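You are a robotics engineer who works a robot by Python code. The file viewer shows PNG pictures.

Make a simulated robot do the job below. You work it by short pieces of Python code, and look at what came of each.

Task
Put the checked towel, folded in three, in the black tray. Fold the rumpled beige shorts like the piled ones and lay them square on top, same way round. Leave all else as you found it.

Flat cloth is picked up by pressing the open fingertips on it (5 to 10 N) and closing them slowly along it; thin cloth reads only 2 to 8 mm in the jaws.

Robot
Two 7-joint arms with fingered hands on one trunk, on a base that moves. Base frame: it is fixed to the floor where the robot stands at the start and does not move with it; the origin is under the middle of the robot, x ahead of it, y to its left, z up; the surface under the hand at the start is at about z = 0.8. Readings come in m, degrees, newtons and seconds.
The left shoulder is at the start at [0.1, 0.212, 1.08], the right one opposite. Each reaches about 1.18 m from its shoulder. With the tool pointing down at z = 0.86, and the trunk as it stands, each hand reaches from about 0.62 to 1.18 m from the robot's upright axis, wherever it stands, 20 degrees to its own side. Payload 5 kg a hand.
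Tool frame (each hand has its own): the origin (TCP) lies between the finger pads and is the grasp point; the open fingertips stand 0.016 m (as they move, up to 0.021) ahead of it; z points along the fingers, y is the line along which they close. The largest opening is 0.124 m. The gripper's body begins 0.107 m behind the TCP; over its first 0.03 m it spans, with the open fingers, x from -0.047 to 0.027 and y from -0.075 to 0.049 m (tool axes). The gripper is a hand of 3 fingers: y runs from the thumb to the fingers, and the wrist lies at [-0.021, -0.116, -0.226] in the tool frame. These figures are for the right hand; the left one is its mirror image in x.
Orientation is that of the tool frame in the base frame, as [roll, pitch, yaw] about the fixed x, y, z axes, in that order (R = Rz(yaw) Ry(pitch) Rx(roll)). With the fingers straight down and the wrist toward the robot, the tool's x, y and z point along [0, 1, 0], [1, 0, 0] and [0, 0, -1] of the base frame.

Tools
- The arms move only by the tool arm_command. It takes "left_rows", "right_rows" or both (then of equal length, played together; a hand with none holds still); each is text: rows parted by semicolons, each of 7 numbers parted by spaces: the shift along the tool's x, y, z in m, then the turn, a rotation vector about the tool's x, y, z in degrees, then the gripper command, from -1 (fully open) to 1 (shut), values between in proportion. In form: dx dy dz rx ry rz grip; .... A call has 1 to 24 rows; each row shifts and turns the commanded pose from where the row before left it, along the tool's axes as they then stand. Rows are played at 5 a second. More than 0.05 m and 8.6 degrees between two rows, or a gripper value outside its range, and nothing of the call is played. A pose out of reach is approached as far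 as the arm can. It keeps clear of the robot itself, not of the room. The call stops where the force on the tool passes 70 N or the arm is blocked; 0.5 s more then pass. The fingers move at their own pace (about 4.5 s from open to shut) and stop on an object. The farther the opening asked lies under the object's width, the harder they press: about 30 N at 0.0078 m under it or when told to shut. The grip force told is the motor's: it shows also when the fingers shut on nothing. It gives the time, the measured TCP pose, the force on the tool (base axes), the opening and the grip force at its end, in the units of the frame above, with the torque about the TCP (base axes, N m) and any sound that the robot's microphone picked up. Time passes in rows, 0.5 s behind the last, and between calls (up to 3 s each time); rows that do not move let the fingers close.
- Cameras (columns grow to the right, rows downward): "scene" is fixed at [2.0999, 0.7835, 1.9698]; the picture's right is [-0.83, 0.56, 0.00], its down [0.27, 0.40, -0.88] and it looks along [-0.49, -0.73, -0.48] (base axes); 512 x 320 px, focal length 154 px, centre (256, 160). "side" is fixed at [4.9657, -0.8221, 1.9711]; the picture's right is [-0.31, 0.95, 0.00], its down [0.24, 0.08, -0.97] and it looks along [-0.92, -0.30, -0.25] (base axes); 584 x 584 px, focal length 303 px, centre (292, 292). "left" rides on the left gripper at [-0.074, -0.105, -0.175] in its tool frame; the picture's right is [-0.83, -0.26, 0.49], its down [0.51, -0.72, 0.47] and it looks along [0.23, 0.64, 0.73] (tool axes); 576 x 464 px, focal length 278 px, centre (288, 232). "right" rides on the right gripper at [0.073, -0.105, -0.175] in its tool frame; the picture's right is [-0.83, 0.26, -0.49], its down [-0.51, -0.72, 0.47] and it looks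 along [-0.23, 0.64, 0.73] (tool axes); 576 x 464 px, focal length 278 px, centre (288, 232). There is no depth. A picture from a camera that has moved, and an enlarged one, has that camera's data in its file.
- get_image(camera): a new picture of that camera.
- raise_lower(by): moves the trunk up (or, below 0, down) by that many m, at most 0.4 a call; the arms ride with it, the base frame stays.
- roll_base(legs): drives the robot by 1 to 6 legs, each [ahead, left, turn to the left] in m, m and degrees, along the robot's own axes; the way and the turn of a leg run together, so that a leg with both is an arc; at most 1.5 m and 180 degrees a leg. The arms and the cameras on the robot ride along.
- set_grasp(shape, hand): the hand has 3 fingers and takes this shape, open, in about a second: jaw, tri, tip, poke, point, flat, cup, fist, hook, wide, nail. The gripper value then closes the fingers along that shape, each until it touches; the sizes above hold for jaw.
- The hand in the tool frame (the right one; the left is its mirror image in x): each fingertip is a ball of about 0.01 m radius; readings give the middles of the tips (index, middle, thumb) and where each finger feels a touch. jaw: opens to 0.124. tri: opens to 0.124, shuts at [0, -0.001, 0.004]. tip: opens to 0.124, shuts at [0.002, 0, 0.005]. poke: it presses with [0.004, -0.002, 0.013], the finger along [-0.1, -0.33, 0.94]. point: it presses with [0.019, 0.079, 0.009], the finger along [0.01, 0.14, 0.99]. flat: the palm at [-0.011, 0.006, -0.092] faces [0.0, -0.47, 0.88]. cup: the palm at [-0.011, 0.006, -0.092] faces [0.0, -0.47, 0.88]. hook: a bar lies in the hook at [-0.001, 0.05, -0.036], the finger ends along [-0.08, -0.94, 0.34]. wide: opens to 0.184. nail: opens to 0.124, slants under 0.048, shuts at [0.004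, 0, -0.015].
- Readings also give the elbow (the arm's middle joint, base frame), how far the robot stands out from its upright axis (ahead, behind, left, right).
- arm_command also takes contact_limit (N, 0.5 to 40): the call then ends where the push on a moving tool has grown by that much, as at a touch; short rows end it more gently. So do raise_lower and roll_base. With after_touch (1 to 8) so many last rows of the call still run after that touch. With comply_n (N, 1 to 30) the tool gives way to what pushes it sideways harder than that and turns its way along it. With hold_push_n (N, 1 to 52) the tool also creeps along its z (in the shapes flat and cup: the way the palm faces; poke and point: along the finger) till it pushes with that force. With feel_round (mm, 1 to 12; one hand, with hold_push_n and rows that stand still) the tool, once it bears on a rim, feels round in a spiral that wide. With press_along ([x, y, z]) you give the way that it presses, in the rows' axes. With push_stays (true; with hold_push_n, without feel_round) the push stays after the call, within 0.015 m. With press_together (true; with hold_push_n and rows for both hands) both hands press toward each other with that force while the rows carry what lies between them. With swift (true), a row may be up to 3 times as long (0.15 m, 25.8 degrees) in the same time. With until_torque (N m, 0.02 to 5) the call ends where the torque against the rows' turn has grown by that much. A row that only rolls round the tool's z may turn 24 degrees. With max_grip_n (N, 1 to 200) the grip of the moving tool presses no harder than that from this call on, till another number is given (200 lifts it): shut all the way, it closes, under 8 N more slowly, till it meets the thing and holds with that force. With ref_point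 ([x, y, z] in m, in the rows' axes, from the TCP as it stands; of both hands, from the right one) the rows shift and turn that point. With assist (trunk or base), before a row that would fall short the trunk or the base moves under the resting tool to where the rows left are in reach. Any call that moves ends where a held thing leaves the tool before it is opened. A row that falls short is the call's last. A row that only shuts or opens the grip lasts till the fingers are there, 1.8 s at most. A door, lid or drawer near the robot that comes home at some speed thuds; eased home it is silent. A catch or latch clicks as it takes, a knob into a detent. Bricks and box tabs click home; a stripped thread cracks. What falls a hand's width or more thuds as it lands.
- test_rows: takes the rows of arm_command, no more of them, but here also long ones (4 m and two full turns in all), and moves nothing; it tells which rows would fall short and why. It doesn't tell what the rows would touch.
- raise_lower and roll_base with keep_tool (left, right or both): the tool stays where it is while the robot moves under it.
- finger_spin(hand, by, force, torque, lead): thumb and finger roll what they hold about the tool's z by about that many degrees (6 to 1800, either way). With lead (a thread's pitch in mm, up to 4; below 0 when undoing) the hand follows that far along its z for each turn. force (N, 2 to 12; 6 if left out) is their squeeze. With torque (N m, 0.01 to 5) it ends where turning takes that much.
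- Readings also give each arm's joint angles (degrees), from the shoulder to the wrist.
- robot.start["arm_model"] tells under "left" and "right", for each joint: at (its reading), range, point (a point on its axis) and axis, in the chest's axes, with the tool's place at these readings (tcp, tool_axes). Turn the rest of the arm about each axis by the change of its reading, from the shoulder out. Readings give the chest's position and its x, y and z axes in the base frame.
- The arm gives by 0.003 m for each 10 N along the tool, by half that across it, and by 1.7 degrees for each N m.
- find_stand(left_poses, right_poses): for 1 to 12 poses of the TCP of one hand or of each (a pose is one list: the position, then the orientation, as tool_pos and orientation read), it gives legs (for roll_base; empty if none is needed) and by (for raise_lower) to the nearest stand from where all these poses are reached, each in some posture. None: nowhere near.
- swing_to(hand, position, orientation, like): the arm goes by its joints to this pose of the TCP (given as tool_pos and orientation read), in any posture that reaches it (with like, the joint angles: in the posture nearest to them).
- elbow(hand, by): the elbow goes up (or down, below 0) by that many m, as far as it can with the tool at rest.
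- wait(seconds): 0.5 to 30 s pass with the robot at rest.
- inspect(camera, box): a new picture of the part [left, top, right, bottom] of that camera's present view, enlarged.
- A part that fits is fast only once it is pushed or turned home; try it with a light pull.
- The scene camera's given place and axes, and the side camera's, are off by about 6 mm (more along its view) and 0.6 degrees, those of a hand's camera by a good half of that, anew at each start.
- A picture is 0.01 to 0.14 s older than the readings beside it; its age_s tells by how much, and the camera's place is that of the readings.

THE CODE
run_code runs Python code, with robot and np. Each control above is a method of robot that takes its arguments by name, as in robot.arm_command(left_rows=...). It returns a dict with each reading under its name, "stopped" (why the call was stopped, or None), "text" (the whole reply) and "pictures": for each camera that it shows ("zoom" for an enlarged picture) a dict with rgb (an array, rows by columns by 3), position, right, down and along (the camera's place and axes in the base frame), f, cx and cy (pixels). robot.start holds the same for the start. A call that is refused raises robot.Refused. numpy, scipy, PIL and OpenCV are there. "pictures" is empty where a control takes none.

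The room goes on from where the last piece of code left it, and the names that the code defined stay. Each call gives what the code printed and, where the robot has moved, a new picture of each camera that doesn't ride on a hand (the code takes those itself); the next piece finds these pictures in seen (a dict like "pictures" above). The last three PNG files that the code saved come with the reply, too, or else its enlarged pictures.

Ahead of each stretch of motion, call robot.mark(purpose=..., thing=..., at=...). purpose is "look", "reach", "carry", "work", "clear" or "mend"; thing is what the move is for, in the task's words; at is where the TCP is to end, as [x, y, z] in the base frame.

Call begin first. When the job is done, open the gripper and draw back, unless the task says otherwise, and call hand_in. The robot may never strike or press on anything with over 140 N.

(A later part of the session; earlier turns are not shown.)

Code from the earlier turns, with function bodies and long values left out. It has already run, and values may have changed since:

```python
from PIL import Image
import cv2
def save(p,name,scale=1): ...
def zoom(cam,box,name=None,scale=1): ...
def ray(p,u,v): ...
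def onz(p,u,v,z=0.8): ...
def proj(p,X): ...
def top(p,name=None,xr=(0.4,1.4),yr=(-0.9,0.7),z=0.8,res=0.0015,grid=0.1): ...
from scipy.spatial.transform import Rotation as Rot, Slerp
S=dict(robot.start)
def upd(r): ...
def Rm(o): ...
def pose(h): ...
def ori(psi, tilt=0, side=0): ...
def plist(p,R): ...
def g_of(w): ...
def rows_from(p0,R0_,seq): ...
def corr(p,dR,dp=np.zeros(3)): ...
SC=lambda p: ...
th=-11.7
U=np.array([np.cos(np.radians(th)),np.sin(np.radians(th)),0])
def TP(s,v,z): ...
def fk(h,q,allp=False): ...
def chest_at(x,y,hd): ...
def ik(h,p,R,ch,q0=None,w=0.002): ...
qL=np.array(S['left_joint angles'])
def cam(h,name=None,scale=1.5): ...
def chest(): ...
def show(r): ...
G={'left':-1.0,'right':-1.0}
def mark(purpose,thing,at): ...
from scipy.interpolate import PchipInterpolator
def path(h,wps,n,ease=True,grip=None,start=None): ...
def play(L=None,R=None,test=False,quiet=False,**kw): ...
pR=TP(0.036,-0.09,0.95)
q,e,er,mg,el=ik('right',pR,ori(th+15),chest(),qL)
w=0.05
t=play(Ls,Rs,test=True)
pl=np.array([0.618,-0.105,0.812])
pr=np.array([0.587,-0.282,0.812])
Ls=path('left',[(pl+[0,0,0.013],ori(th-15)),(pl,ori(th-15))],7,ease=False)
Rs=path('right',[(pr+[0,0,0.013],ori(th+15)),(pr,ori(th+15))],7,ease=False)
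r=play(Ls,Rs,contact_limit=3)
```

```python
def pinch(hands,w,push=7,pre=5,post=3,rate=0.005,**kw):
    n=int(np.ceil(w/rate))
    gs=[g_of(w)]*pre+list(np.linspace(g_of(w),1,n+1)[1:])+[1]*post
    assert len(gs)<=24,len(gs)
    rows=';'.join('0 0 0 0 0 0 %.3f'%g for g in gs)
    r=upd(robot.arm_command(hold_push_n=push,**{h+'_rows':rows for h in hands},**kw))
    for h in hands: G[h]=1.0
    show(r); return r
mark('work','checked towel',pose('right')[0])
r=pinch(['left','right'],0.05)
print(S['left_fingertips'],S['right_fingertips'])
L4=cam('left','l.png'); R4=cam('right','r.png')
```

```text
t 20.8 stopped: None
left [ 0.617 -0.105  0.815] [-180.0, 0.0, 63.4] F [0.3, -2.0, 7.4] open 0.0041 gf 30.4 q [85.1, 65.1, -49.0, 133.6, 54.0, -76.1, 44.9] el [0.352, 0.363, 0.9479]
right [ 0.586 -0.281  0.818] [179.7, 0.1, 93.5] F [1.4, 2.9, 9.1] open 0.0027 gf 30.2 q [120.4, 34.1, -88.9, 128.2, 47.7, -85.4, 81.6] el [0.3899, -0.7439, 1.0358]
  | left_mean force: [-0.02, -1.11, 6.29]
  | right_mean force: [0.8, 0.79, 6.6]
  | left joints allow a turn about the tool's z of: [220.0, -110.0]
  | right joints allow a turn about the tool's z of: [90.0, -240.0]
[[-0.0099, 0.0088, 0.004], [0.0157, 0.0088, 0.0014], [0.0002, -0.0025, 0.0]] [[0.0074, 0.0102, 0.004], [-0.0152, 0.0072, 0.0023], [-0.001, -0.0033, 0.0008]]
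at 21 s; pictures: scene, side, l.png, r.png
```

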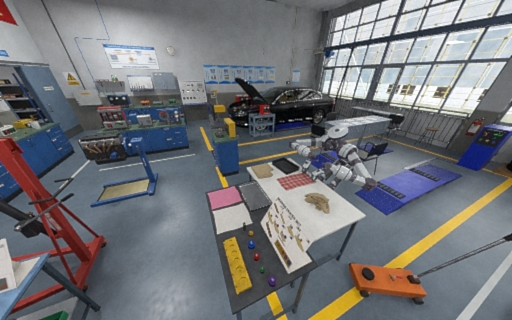

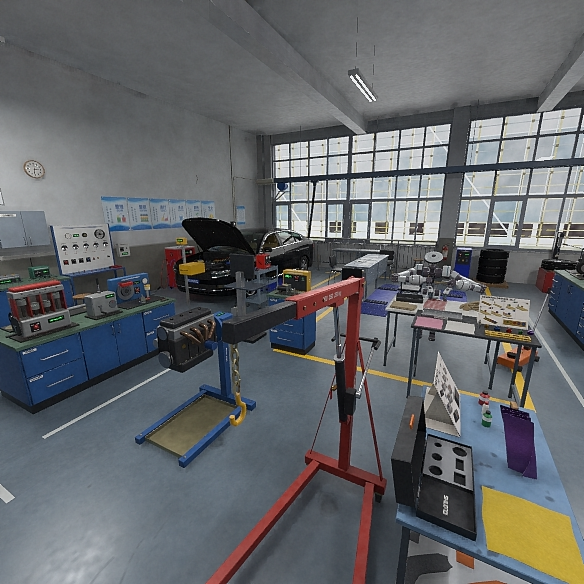

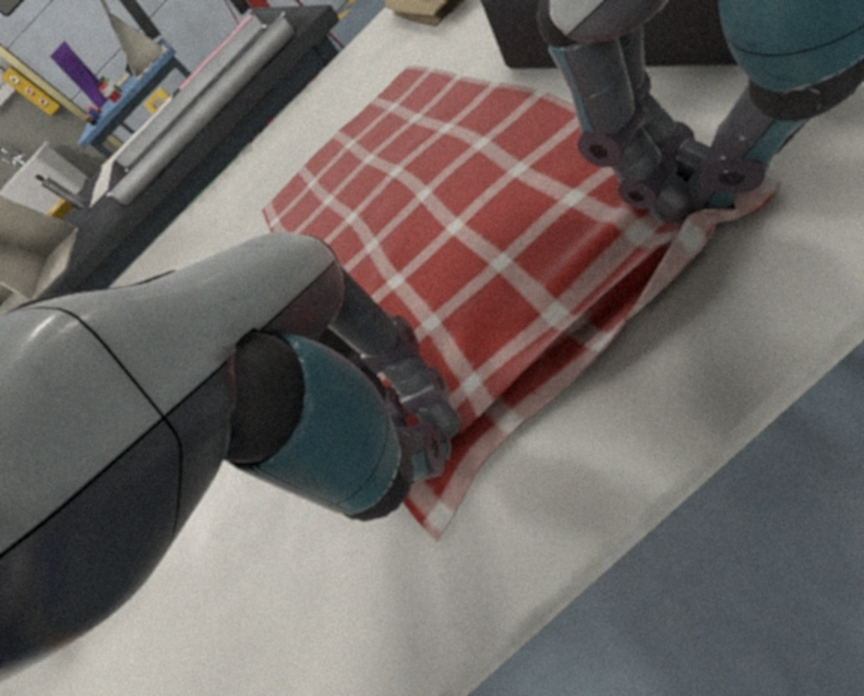

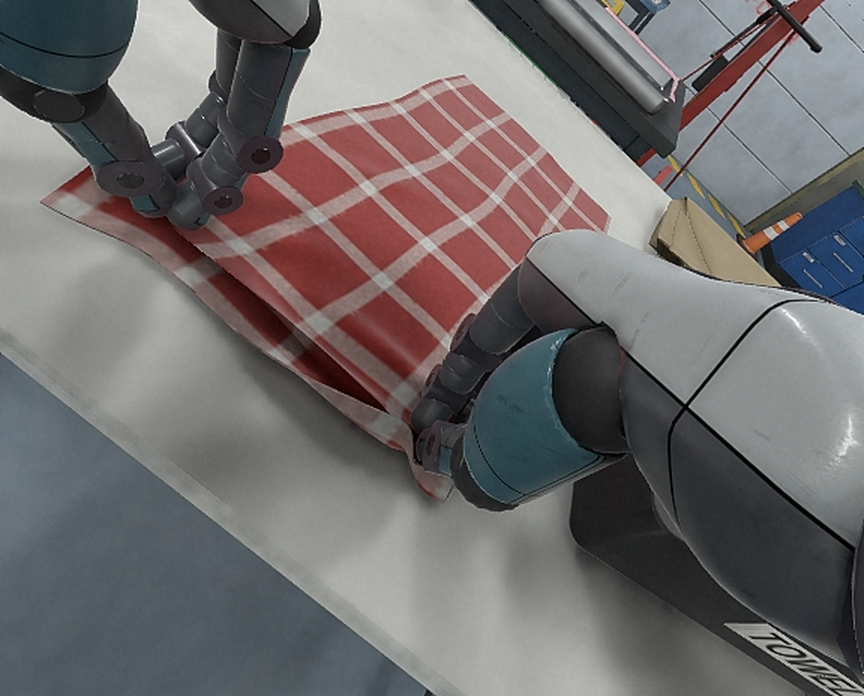

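```python
zoom('left',[220,200,400,380],'a.png',1.5); zoom('right',[20,60,200,220],'b.png',1.5)
a=top(L4,None,xr=(0.5,1.1),yr=(-0.45,0.0),res=0.0008,z=0.803,grid=0.05)
b=top(R4,None,xr=(0.5,1.1),yr=(-0.45,0.0),res=0.0008,z=0.803,grid=0.05)
Image.fromarray(np.hstack([a,b])).save('cmp.png')
print(r['text'])
```

```text
clock: 20.8
left_tool_pos: [0.6174, -0.105, 0.8145]
left_orientation: [-180.0, 0.0, 63.4]
left_wrist_force: [0.3, -2.0, 7.4]
left_mean force: [-0.02, -1.11, 6.29]
left_ft_torque: [-0.08, -0.05, 0.03]
left_opening: 0.0041
left_grip_force: 30.4
left_shape: jaw
left_fingertips: [[-0.0099, 0.0088, 0.004], [0.0157, 0.0088, 0.0014], [0.0002, -0.0025, 0.0]]
left_joint angles: [85.1, 65.1, -49.0, 133.6, 54.0, -76.1, 44.9]
left_elbow: [0.352, 0.363, 0.9479]
right_tool_pos: [0.586, -0.2805, 0.8183]
right_orientation: [179.7, 0.1, 93.5]
right_wrist_force: [1.4, 2.9, 9.1]
right_mean force: [0.8, 0.79, 6.6]
right_ft_torque: [-0.04, -0.05, -0.04]
right_opening: 0.0027
right_grip_force: 30.2
right_shape: jaw
right_fingertips: [[0.0074, 0.0102, 0.004], [-0.0152, 0.0072, 0.0023], [-0.001, -0.0033, 0.0008]]
right_joint angles: [120.4, 34.1, -88.9, 128.2, 47.7, -85.4, 81.6]
right_elbow: [0.3899, -0.7439, 1.0358]
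left joints allow a turn about the tool's z of: [220.0, -110.0]
right joints allow a turn about the tool's z of: [90.0, -240.0]
trunk travel left (down, up): [-0.268, 0.295]
robot x, y, heading: [-0.038, -0.2135, -10.2]
stands out: [0.7, 0.3, 0.72, 0.52]
chest position: [0.0434, -0.2261, 1.0917]
chest axes: [[0.7926, -0.1394, -0.5936], [0.1731, 0.9849, -0.0001], [0.5847, -0.1027, 0.8047]]
at 21 s; pictures: a.png, b.png, cmp.png
```

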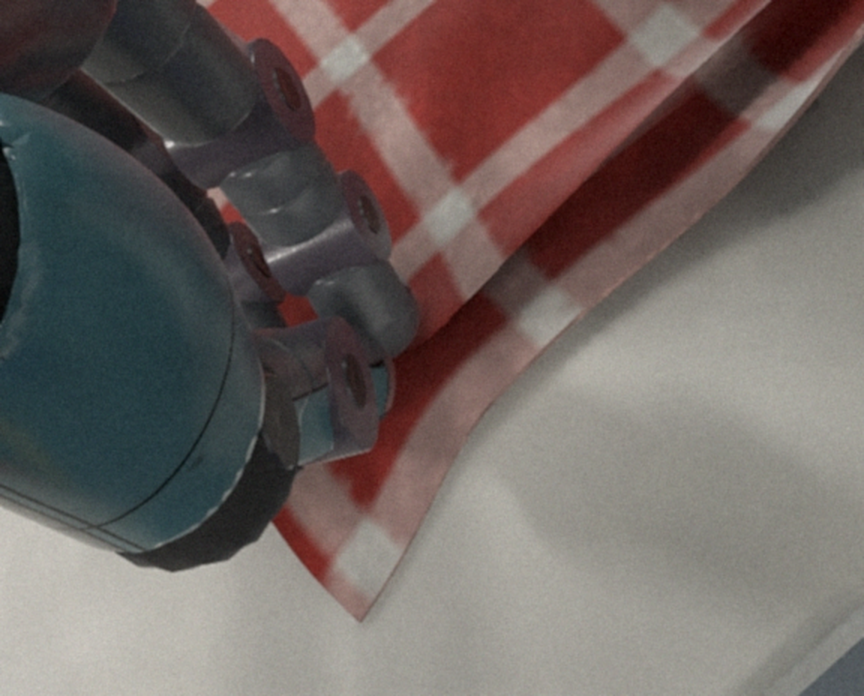

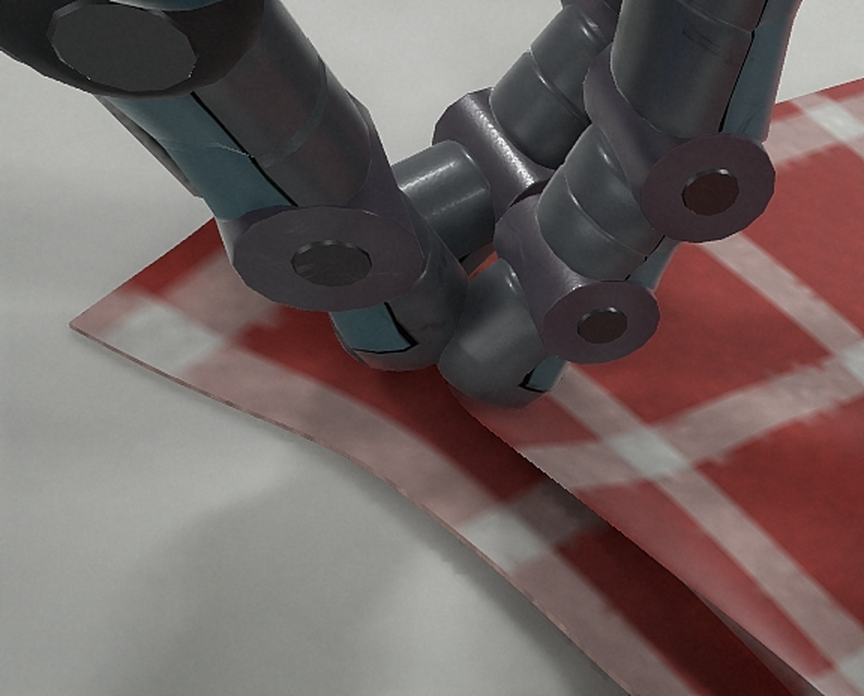

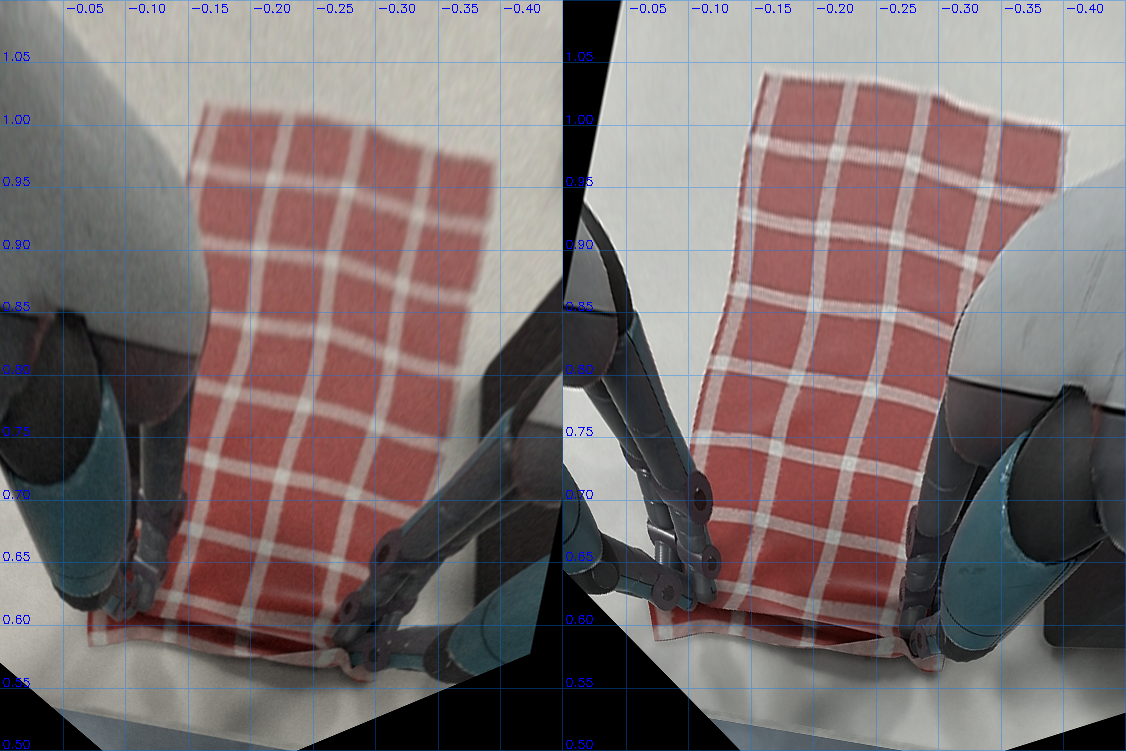

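```python
pl0=pose('left')[0]; pr0=pose('right')[0]
def arc(p0,dirv,D,H,z1,a0,a1,n):
    out=[]
    for a in np.linspace(a0,a1,n+1)[1:]:
        ar=np.radians(a); f=(1-np.cos(ar))/2
        p=p0+dirv*D*f; p[2]=p0[2]+(z1-p0[2])*f+H*np.sin(ar); out.append(p)
    return out
D=0.195
mark('work','checked towel',pr0+U*D)
Ls=[(p,ori(th-15),1) for p in arc(pl0,U,D,0.075,0.826,0,90,9)]
Rs=[(p,ori(th+15),1) for p in arc(pr0,U,D,0.075,0.830,0,90,9)]
r=play(Ls,Rs)
L5=cam('left','l.png'); R5=cam('right','r.png'); zoom('scene',[270,155,322,195],'z.png',2);
```

```text
t 22.0 stopped: stopped in row 4 (right hand): the held thing left the tool; the commanded pose is now the measured one
left [ 0.631 -0.107  0.849] [-179.6, -0.1, 63.4] F [0.2, -0.1, -0.1] open 0.0 gf 7.5 q [88.8, 63.4, -47.3, 131.9, 57.9, -79.8, 43.3] el [0.3689, 0.354, 0.954]
right [ 0.601 -0.285  0.854] [-179.6, 0.2, 93.4] F [0.5, 0.1, 0.1] open 0.0003 gf 27.7 q [123.1, 34.0, -86.4, 126.3, 52.8, -85.9, 79.0] el [0.3922, -0.745, 1.0579]
  | left joints allow a turn about the tool's z of: [220.0, -110.0]
  | right joints allow a turn about the tool's z of: [130.0, -240.0]
  | stopped in row 4 (right hand): the held thing left the tool; the commanded pose is now the measured one
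at 22 s; pictures: scene, side, l.png, r.png, z.png
```

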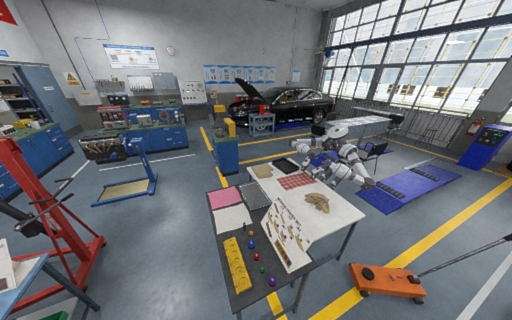

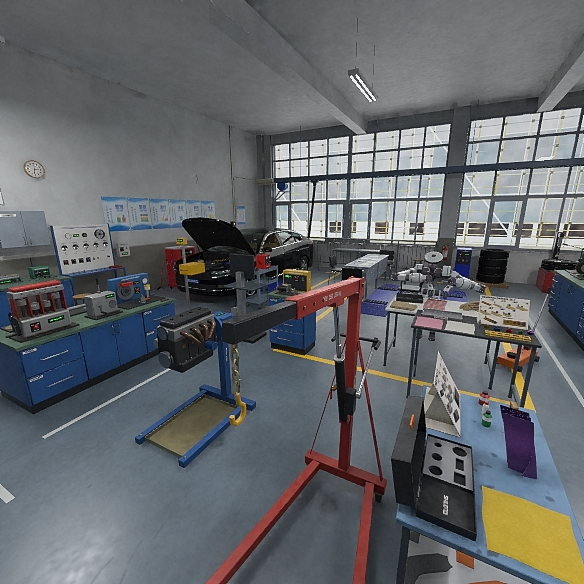

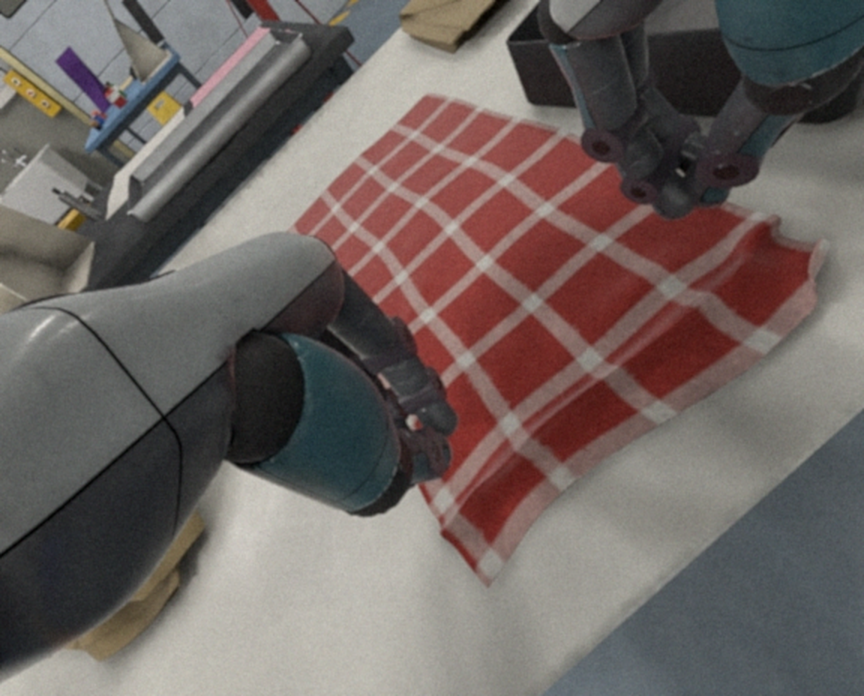

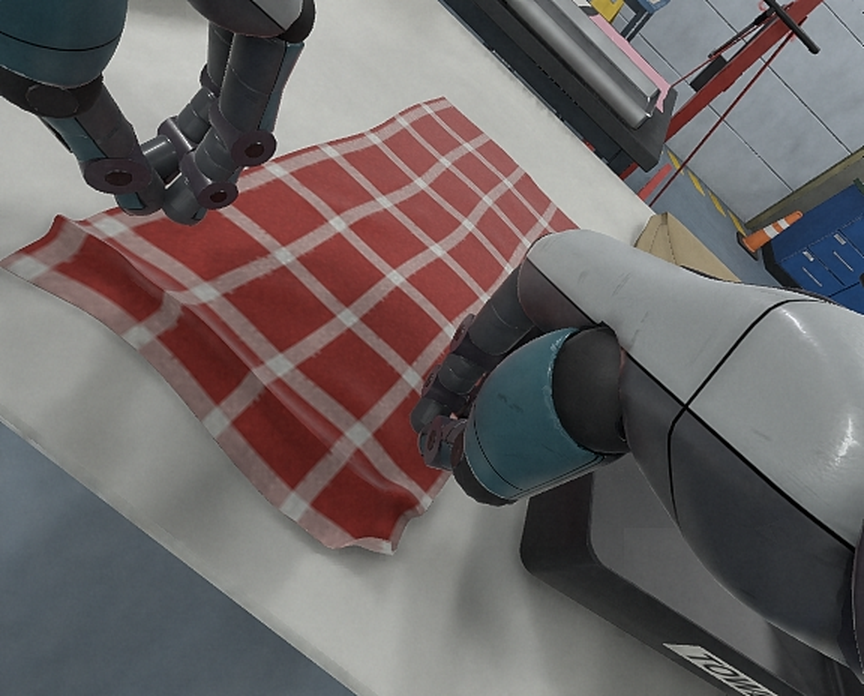

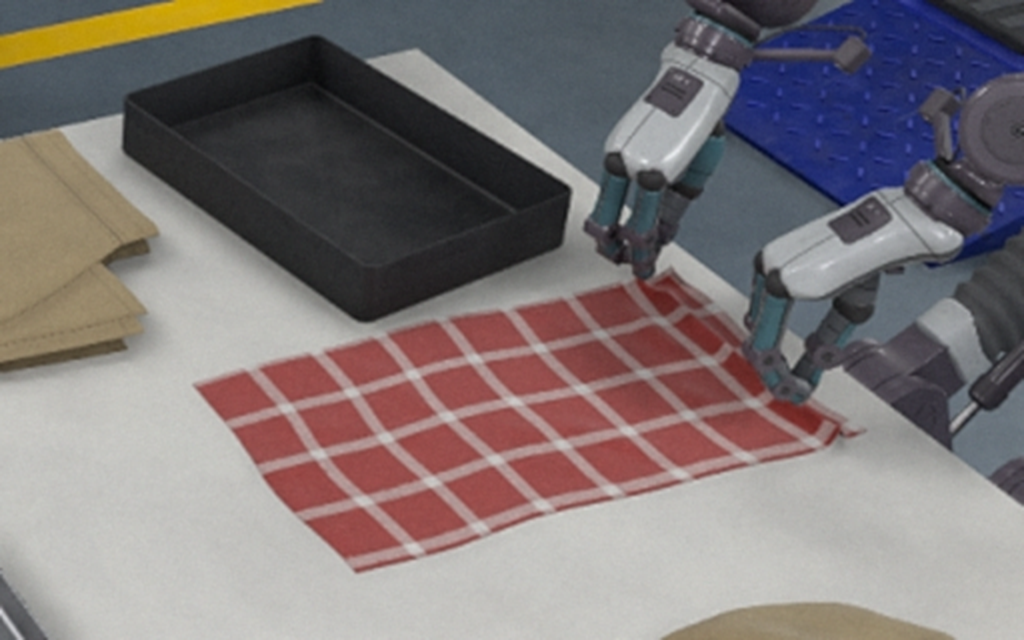

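```python
zz=SC(zoom('scene',[270,158,322,198]))
a=top(L5,None,xr=(0.5,1.1),yr=(-0.45,-0.02),res=0.001,z=0.798,grid=0.05)
b=top(R5,None,xr=(0.5,1.1),yr=(-0.45,-0.02),res=0.001,z=0.803,grid=0.05)
c=top(zz,None,xr=(0.5,1.1),yr=(-0.45,-0.02),res=0.001,z=0.803,grid=0.05)
Image.fromarray(np.hstack([a,b,c])).resize((1677,780)).save('cmp.png')
for nm,x,z,tl in(('top',0.785,1.15,0),('rev',0.60,0.97,0),('end',0.73,0.84,-25)):
    for h,y,ps in(('left',-0.463,-10),('right',-0.653,6)):
        q,e,er,mg,el=ik(h,[x,y,z],ori(ps,tl),chest()); print(nm,h,q.round(0),round(e,4),round(mg),el)
```

```text
top left [144.  14. -79.  78.  70. -92.  62.] 0.0 23 [ 0.554 -0.022  1.229]
top right [134.  45. -64.  79.  78. -86.  16.] 0.0 29 [ 0.317 -0.813  1.143]
rev left [140.  18. -89. 112.  67. -92.  93.] 0.0 23 [0.563 0.015 1.19 ]
rev right [113.  71. -59. 118.  76. -76.  30.] 0.0 26 [ 0.128 -0.906  1.055]
end left [128.  14. -90.  79.  80. -85.  66.] 0.0 30 [ 0.577 -0.022  1.09 ]
end right [122.  48. -81.  83.  82. -84.  18.] 0.0 31 [ 0.307 -0.825  1.057]
at 22 s; pictures: cmp.png
```

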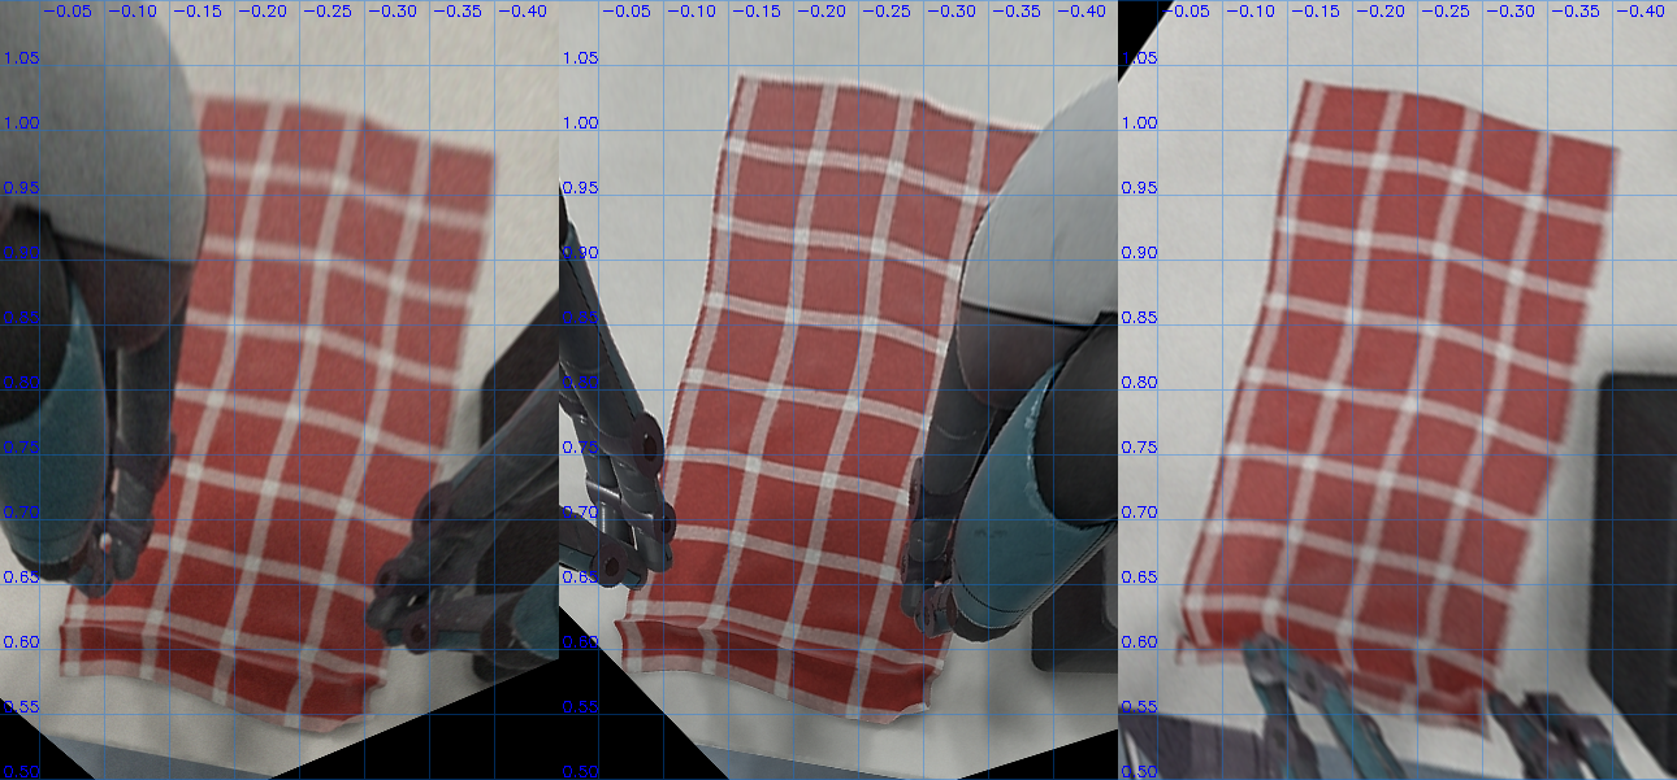

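```python
pl=np.array([0.873,-0.166,0.832]); pr=np.array([0.842,-0.350,0.836])
mark('mend','checked towel',pr)
w=0.08
Ls=path('left',[((pose('left')[0]+pl)/2+[0,0,0.03],ori(th-11,1)),(pl+[-0.01,0,0.02],ori(th-8,2)),(pl,ori(th-8,2))],16,grip=g_of(w))
Rs=path('right',[((pose('right')[0]+pr)/2+[0,0.01,0.035],ori(th+11,1)),(pr+[-0.01,0.003,0.02],ori(th+8,2)),(pr,ori(th+8,2))],16,grip=g_of(w))
t=play(Ls,Rs,test=True)
def tips(h):
    p,R=pose(h); return p+R.apply(np.array(S[h+'_fingertips']))
def top2(name,xr,yr,res,zl=0.798,zr=0.803,grid=0.05,sc=None):
    Lc=cam('left'); Rc=cam('right'); ims=[]
    for p,z in [(Lc,zl),(Rc,zr)]+([(sc,zr)] if sc is not None else []):
        im=top(p,None,xr=xr,yr=yr,res=res,z=z,grid=grid)
        for h in('left','right'):
            for t in tips(h): cv2.circle(im,(int((yr[1]-t[1])/res),int((xr[1]-t[0])/res)),4,(0,255,0),1)
        ims.append(im)
    Image.fromarray(np.hstack(ims)).save(name); return Lc,Rc
if 'short' not in t:
    r=play(Ls,Rs)
    L6,R6=top2('cmp.png',(0.72,1.08),(-0.45,-0.08),0.0006)
    print(tips('left'),tips('right'))
```

```text
every row is in reach
t 25.7 stopped: None
left [ 0.873 -0.166  0.832] [178.2, 0.1, 70.2] F [0.1, 0.2, 0.3] open 0.0806 gf 0.1 q [98.1, 41.7, -51.8, 95.4, 49.1, -76.0, 32.3] el [0.4853, 0.213, 0.9211]
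right [ 0.841 -0.35   0.836] [178.1, 0.0, 86.2] F [0.3, -0.2, -0.1] open 0.0823 gf 0.1 q [121.7, 27.0, -86.1, 90.7, 52.0, -71.7, 62.4] el [0.4259, -0.6968, 1.046]
  | left joints allow a turn about the tool's z of: [180.0, -150.0]
  | right joints allow a turn about the tool's z of: [150.0, -150.0]
[[ 0.918 -0.19   0.829]
 [ 0.925 -0.167  0.829]
 [ 0.825 -0.149  0.826]] [[ 0.892 -0.344  0.834]
 [ 0.89  -0.369  0.832]
 [ 0.79  -0.346  0.83 ]]
at 26 s; pictures: scene, side, cmp.png
```

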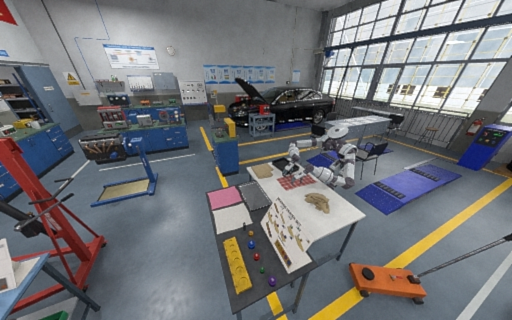

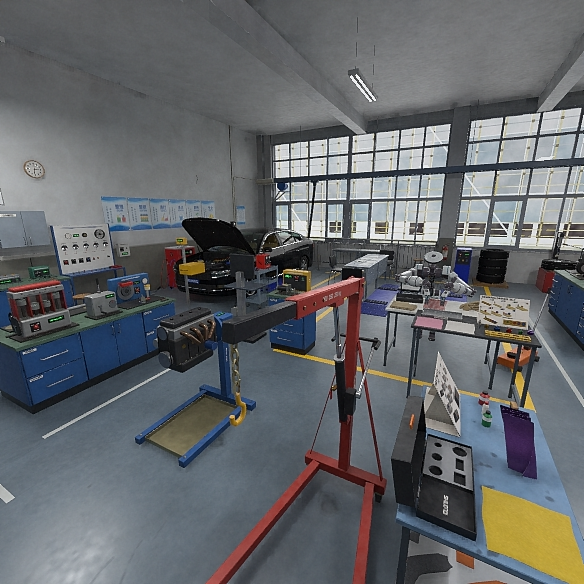

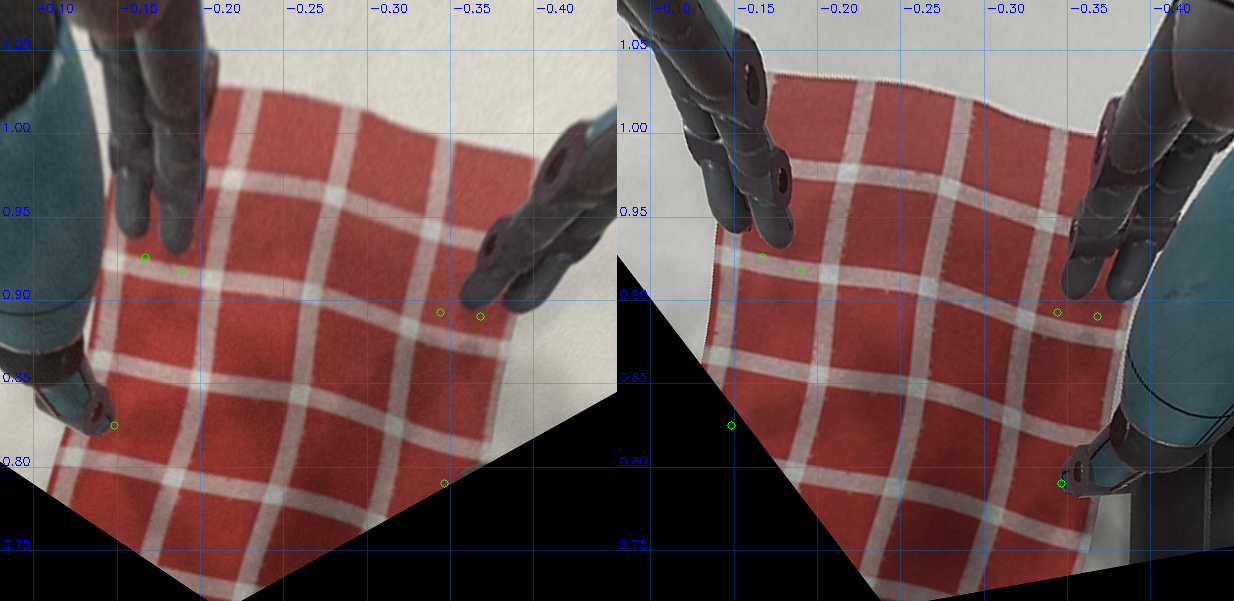

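```python
Ls=path('left',[(np.array([0.874,-0.165,0.820]),ori(th-8,1.3))],3,ease=False); Ls+= [Ls[-1]]*5
Rs=path('right',[(np.array([0.840,-0.349,0.824]),ori(th+8,1.3))],3,ease=False); Rs+= [Rs[-1]]*5
r=play(Ls,Rs,hold_push_n=8)
def cop(h):
    F=np.array(S[h+'_wrist_force']);T=np.array(S[h+'_ft_torque']);p,R=pose(h)
    c=np.array([-T[1]/F[2],T[0]/F[2],0]); return R.inv().apply(c)
for h in('left','right'): print(h,S[h+'_ft_torque'],cop(h),S[h+'_fingertips'],tips(h)[:,2])
print([k for k in r if 'touch' in k or 'feel' in k])
```

```text
t 27.8 stopped: None
left [ 0.874 -0.166  0.815] [179.1, -0.1, 70.2] F [0.6, -0.2, 8.2] open 0.0799 gf 0.0 q [97.2, 41.2, -52.1, 94.2, 48.7, -75.6, 31.8] el [0.484, 0.21, 0.9139]
right [ 0.84 -0.35  0.82] [178.9, -0.1, 86.4] F [1.6, -0.2, 6.8] open 0.0782 gf 0.1 q [120.4, 26.8, -86.0, 90.1, 51.7, -71.2, 61.9] el [0.4259, -0.6948, 1.036]
  | left_mean force: [0.9, -0.26, 8.54]
  | right_mean force: [1.8, -0.25, 9.17]
  | right_touch: [-, -, [0.0051, -0.0561, 0.0152]]
  | left joints allow a turn about the tool's z of: [180.0, -150.0]
  | right joints allow a turn about the tool's z of: [140.0, -150.0]
left [0.18, 0.33, 0.02] [ 0.007 -0.045 -0.001] [[-0.0075, 0.0504, 0.0044], [0.0158, 0.0495, 0.0052], [-0.0001, -0.0513, 0.0042]] [0.812 0.811 0.81 ]
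right [0.03, 0.26, 0.02] [ 0.002 -0.038 -0.001] [[0.009, 0.0505, 0.0045], [-0.0163, 0.0497, 0.0037], [0.0003, -0.05, 0.0031]] [0.816 0.817 0.816]
['right_touch']
at 28 s; pictures: scene, side
```

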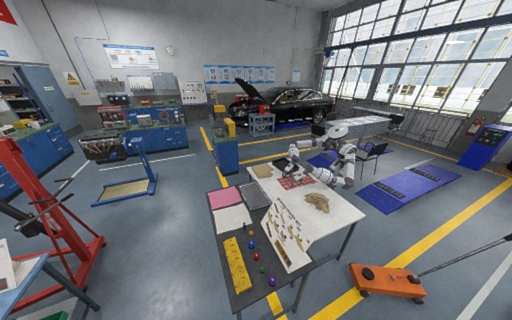

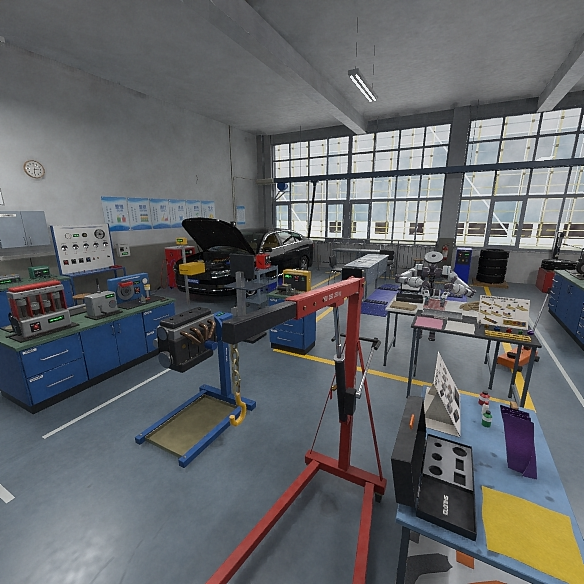

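```python
def close_rows(w0,w1,n,rx,pre=0,post=0):
    gs=[g_of(w0)]*pre+list(np.linspace(g_of(w0),g_of(w1),n+1)[1:])+[g_of(w1)]*post
    rxs=np.zeros(len(gs)); rxs[:len(rx)]=rx
    return ';'.join('0 0 0 %.3f 0 0 %.3f'%(a,g) for a,g in zip(rxs,gs))
rows=close_rows(0.08,0.04,9,[0.3,0.3],pre=2,post=2)
r=upd(robot.arm_command(left_rows=rows,right_rows=rows,hold_push_n=8)); show(r)
for h in('left','right'): print(h,S[h+'_ft_torque'],cop(h),S[h+'_fingertips'],tips(h)[:,2])
cam('left','l.png'); cam('right','r.png');
```

```text
t 36.5 stopped: None
left [ 0.873 -0.165  0.814] [179.2, -0.1, 70.2] F [-0.6, -0.2, 6.4] open 0.0354 gf 4.7 q [96.9, 41.2, -51.9, 94.2, 48.7, -75.6, 31.7] el [0.4831, 0.2089, 0.9127]
right [ 0.84  -0.349  0.82 ] [178.8, -0.3, 86.3] F [1.4, 0.0, 8.5] open 0.0238 gf 0.5 q [120.1, 26.8, -85.6, 90.1, 51.4, -71.3, 62.0] el [0.4258, -0.695, 1.0341]
  | left_mean force: [0.58, -0.37, 7.77]
  | left_touch: [-, -, [-0.0056, -0.0211, 0.0146]]
  | right_mean force: [0.96, 0.2, 7.73]
  | right_touch: [[0.0144, 0.0201, 0.0165], -, [0.0049, -0.0211, 0.0158]]
  | left joints allow a turn about the tool's z of: [180.0, -150.0]
  | right joints allow a turn about the tool's z of: [140.0, -150.0]
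left [0.02, 0.07, 0.0] [-0.001 -0.011 -0.   ] [[-0.0082, 0.0218, 0.003], [0.0149, 0.0246, 0.0031], [-0.0007, -0.0186, 0.0014]] [0.811 0.811 0.812]
right [0.06, -0.02, -0.02] [0.007 0.002 0.   ] [[0.0083, 0.0194, 0.0047], [-0.0152, 0.0232, 0.0043], [0.0002, -0.017, 0.0027]] [0.815 0.816 0.817]
at 37 s; pictures: scene, side, l.png, r.png
```

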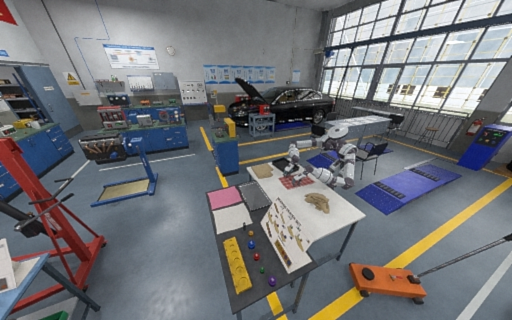

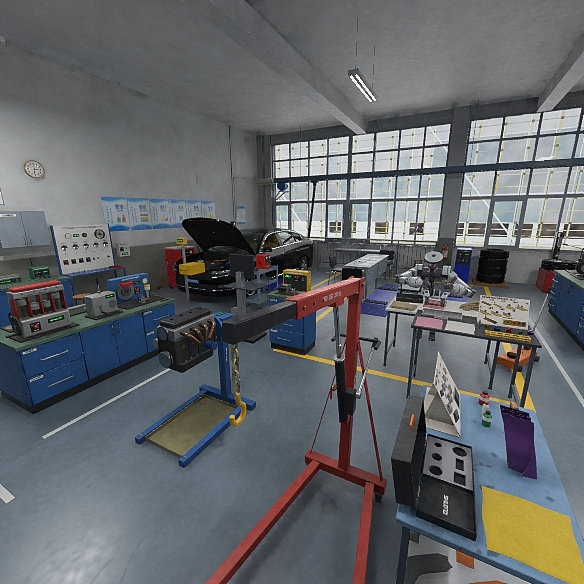

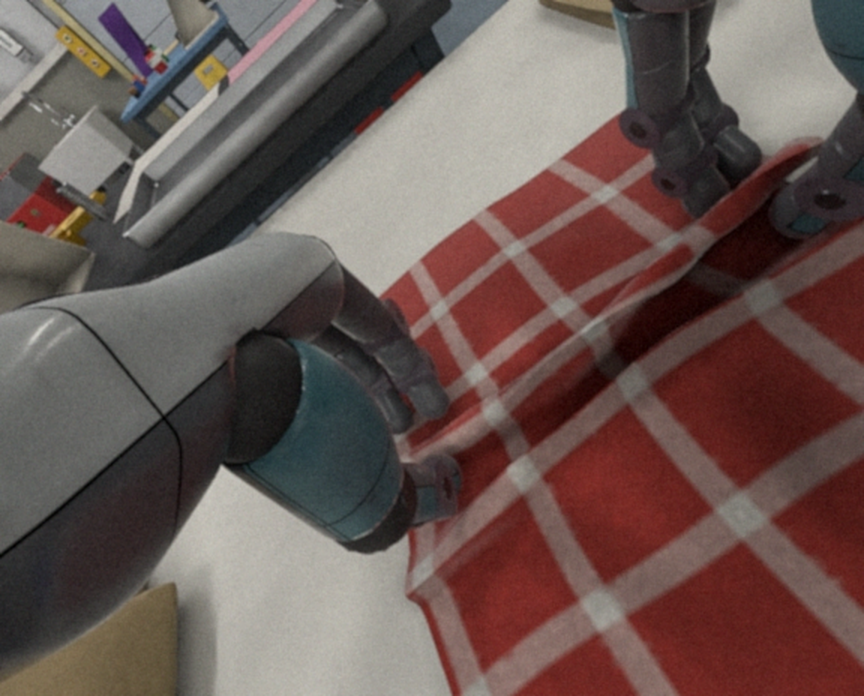

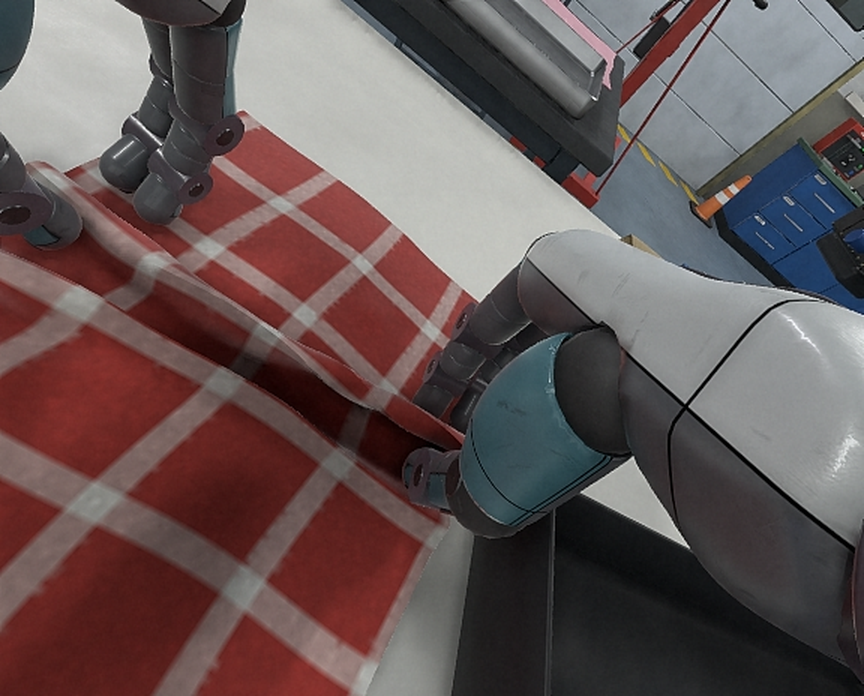

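```python
rows='0 0 0 -0.5 0 0 0.6;0 0 0 -0.5 0 0 0.8;0 0 0 -0.5 0 0 1;0 0 0 0 0 0 1;0 0 0 0 0 0 1'
r=upd(robot.arm_command(left_rows=rows,right_rows=rows,hold_push_n=7)); show(r)
G['left']=G['right']=1
cam('left','l0.png'); zoom('right',[0,50,200,210],'r0.png',1.5)
if min(S['left_opening'],S['right_opening'])>0.002:
    mark('carry','checked towel',[0.785,-0.653,1.15])
    Ls=path('left',[(pose('left')[0]+[-0.005,0,0.05],ori(th-8,1))],5)
    Rs=path('right',[(pose('right')[0]+[-0.005,0,0.05],ori(th+8,1))],5)
    r=play(Ls,Rs)
    cam('left','l.png'); cam('right','r.png');
```

```text
t 38.3 stopped: None
left [ 0.873 -0.166  0.814] [177.3, -0.1, 70.1] F [-1.5, -1.0, 9.3] open 0.0095 gf 30.5 q [96.1, 41.7, -51.7, 95.3, 47.3, -74.1, 32.4] el [0.4791, 0.2139, 0.9099]
right [ 0.839 -0.348  0.822] [178.0, -0.1, 86.4] F [-1.5, 1.0, 9.2] open 0.0 gf 0.1 q [120.0, 27.0, -85.7, 90.8, 50.4, -71.3, 62.5] el [0.4248, -0.696, 1.0329]
  | left_mean force: [-1.06, -0.09, 7.06]
  | right_mean force: [-2.15, 0.57, 8.12]
  | right_touch: [-, -, [0.0043, -0.0188, 0.016]]
  | left joints allow a turn about the tool's z of: [180.0, -150.0]
  | right joints allow a turn about the tool's z of: [150.0, -150.0]
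at 39 s; pictures: scene, side, l0.png, r0.png
```

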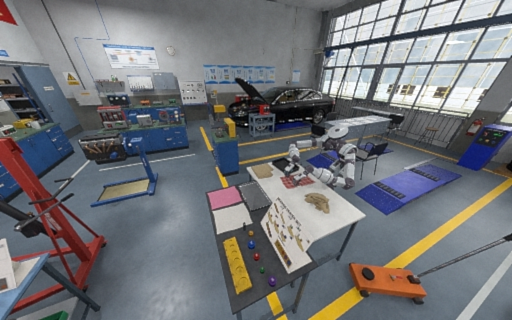

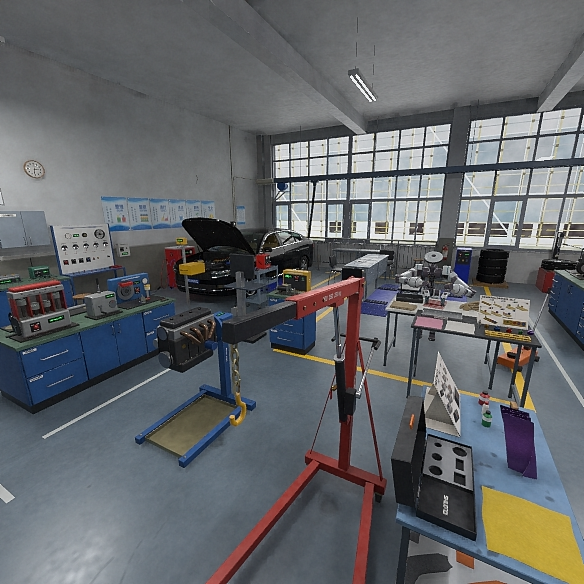

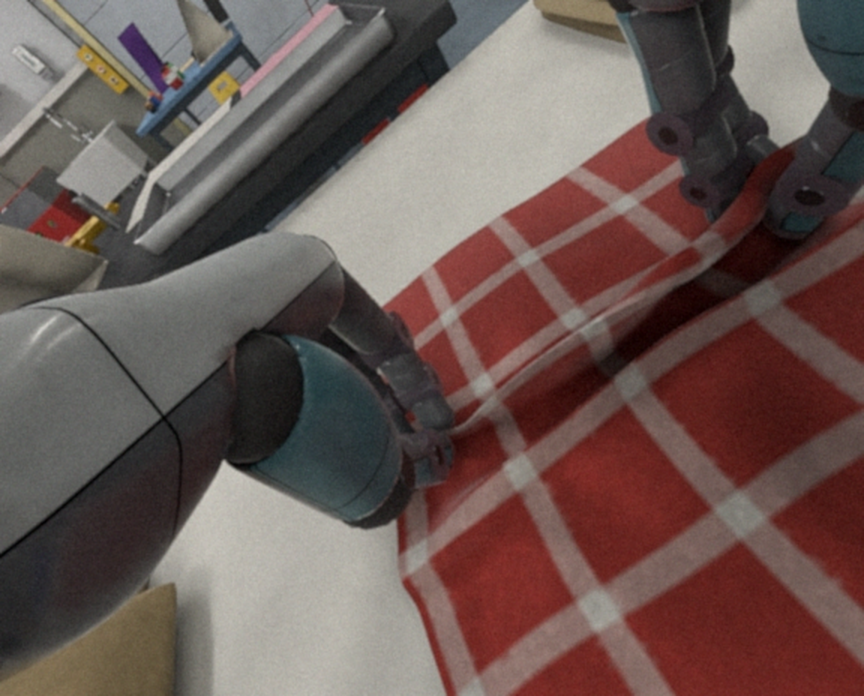

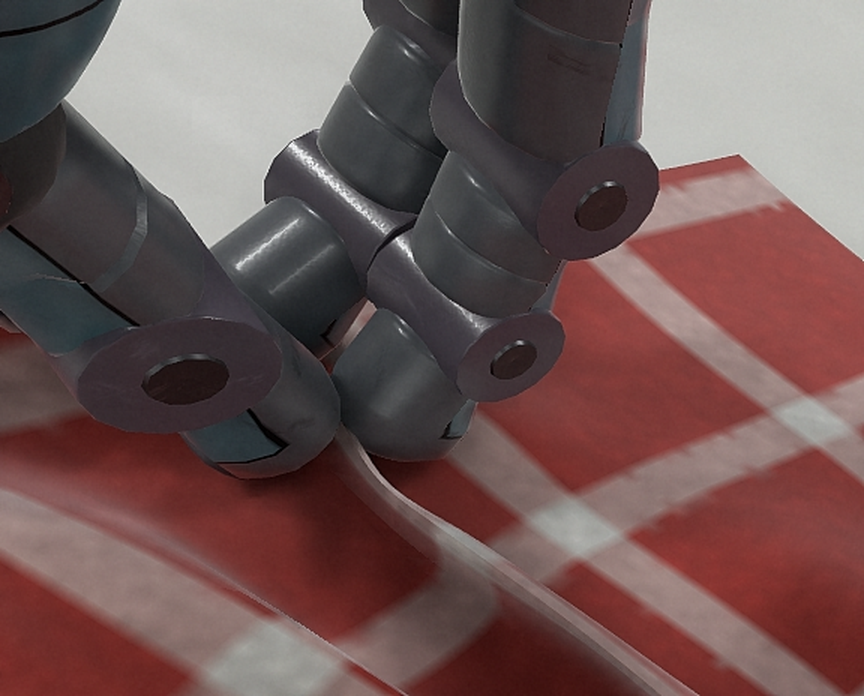

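```python
print(S['left_fingertips'],S['right_fingertips'])
zz=SC(zoom('scene',[270,158,322,198],'z.png',2))
zoom('left',[420,50,576,200],'a.png',1.5)
top2('cmp.png',(0.68,1.08),(-0.45,-0.08),0.0006);
```

```text
[[-0.0081, 0.0131, 0.0046], [0.0152, 0.0104, 0.0019], [-0.0017, -0.0046, -0.0005]] [[0.0093, 0.0073, 0.0064], [-0.0153, 0.0093, 0.0044], [-0.0009, -0.014, 0.0046]]
at 44 s; pictures: z.png, a.png, cmp.png
```

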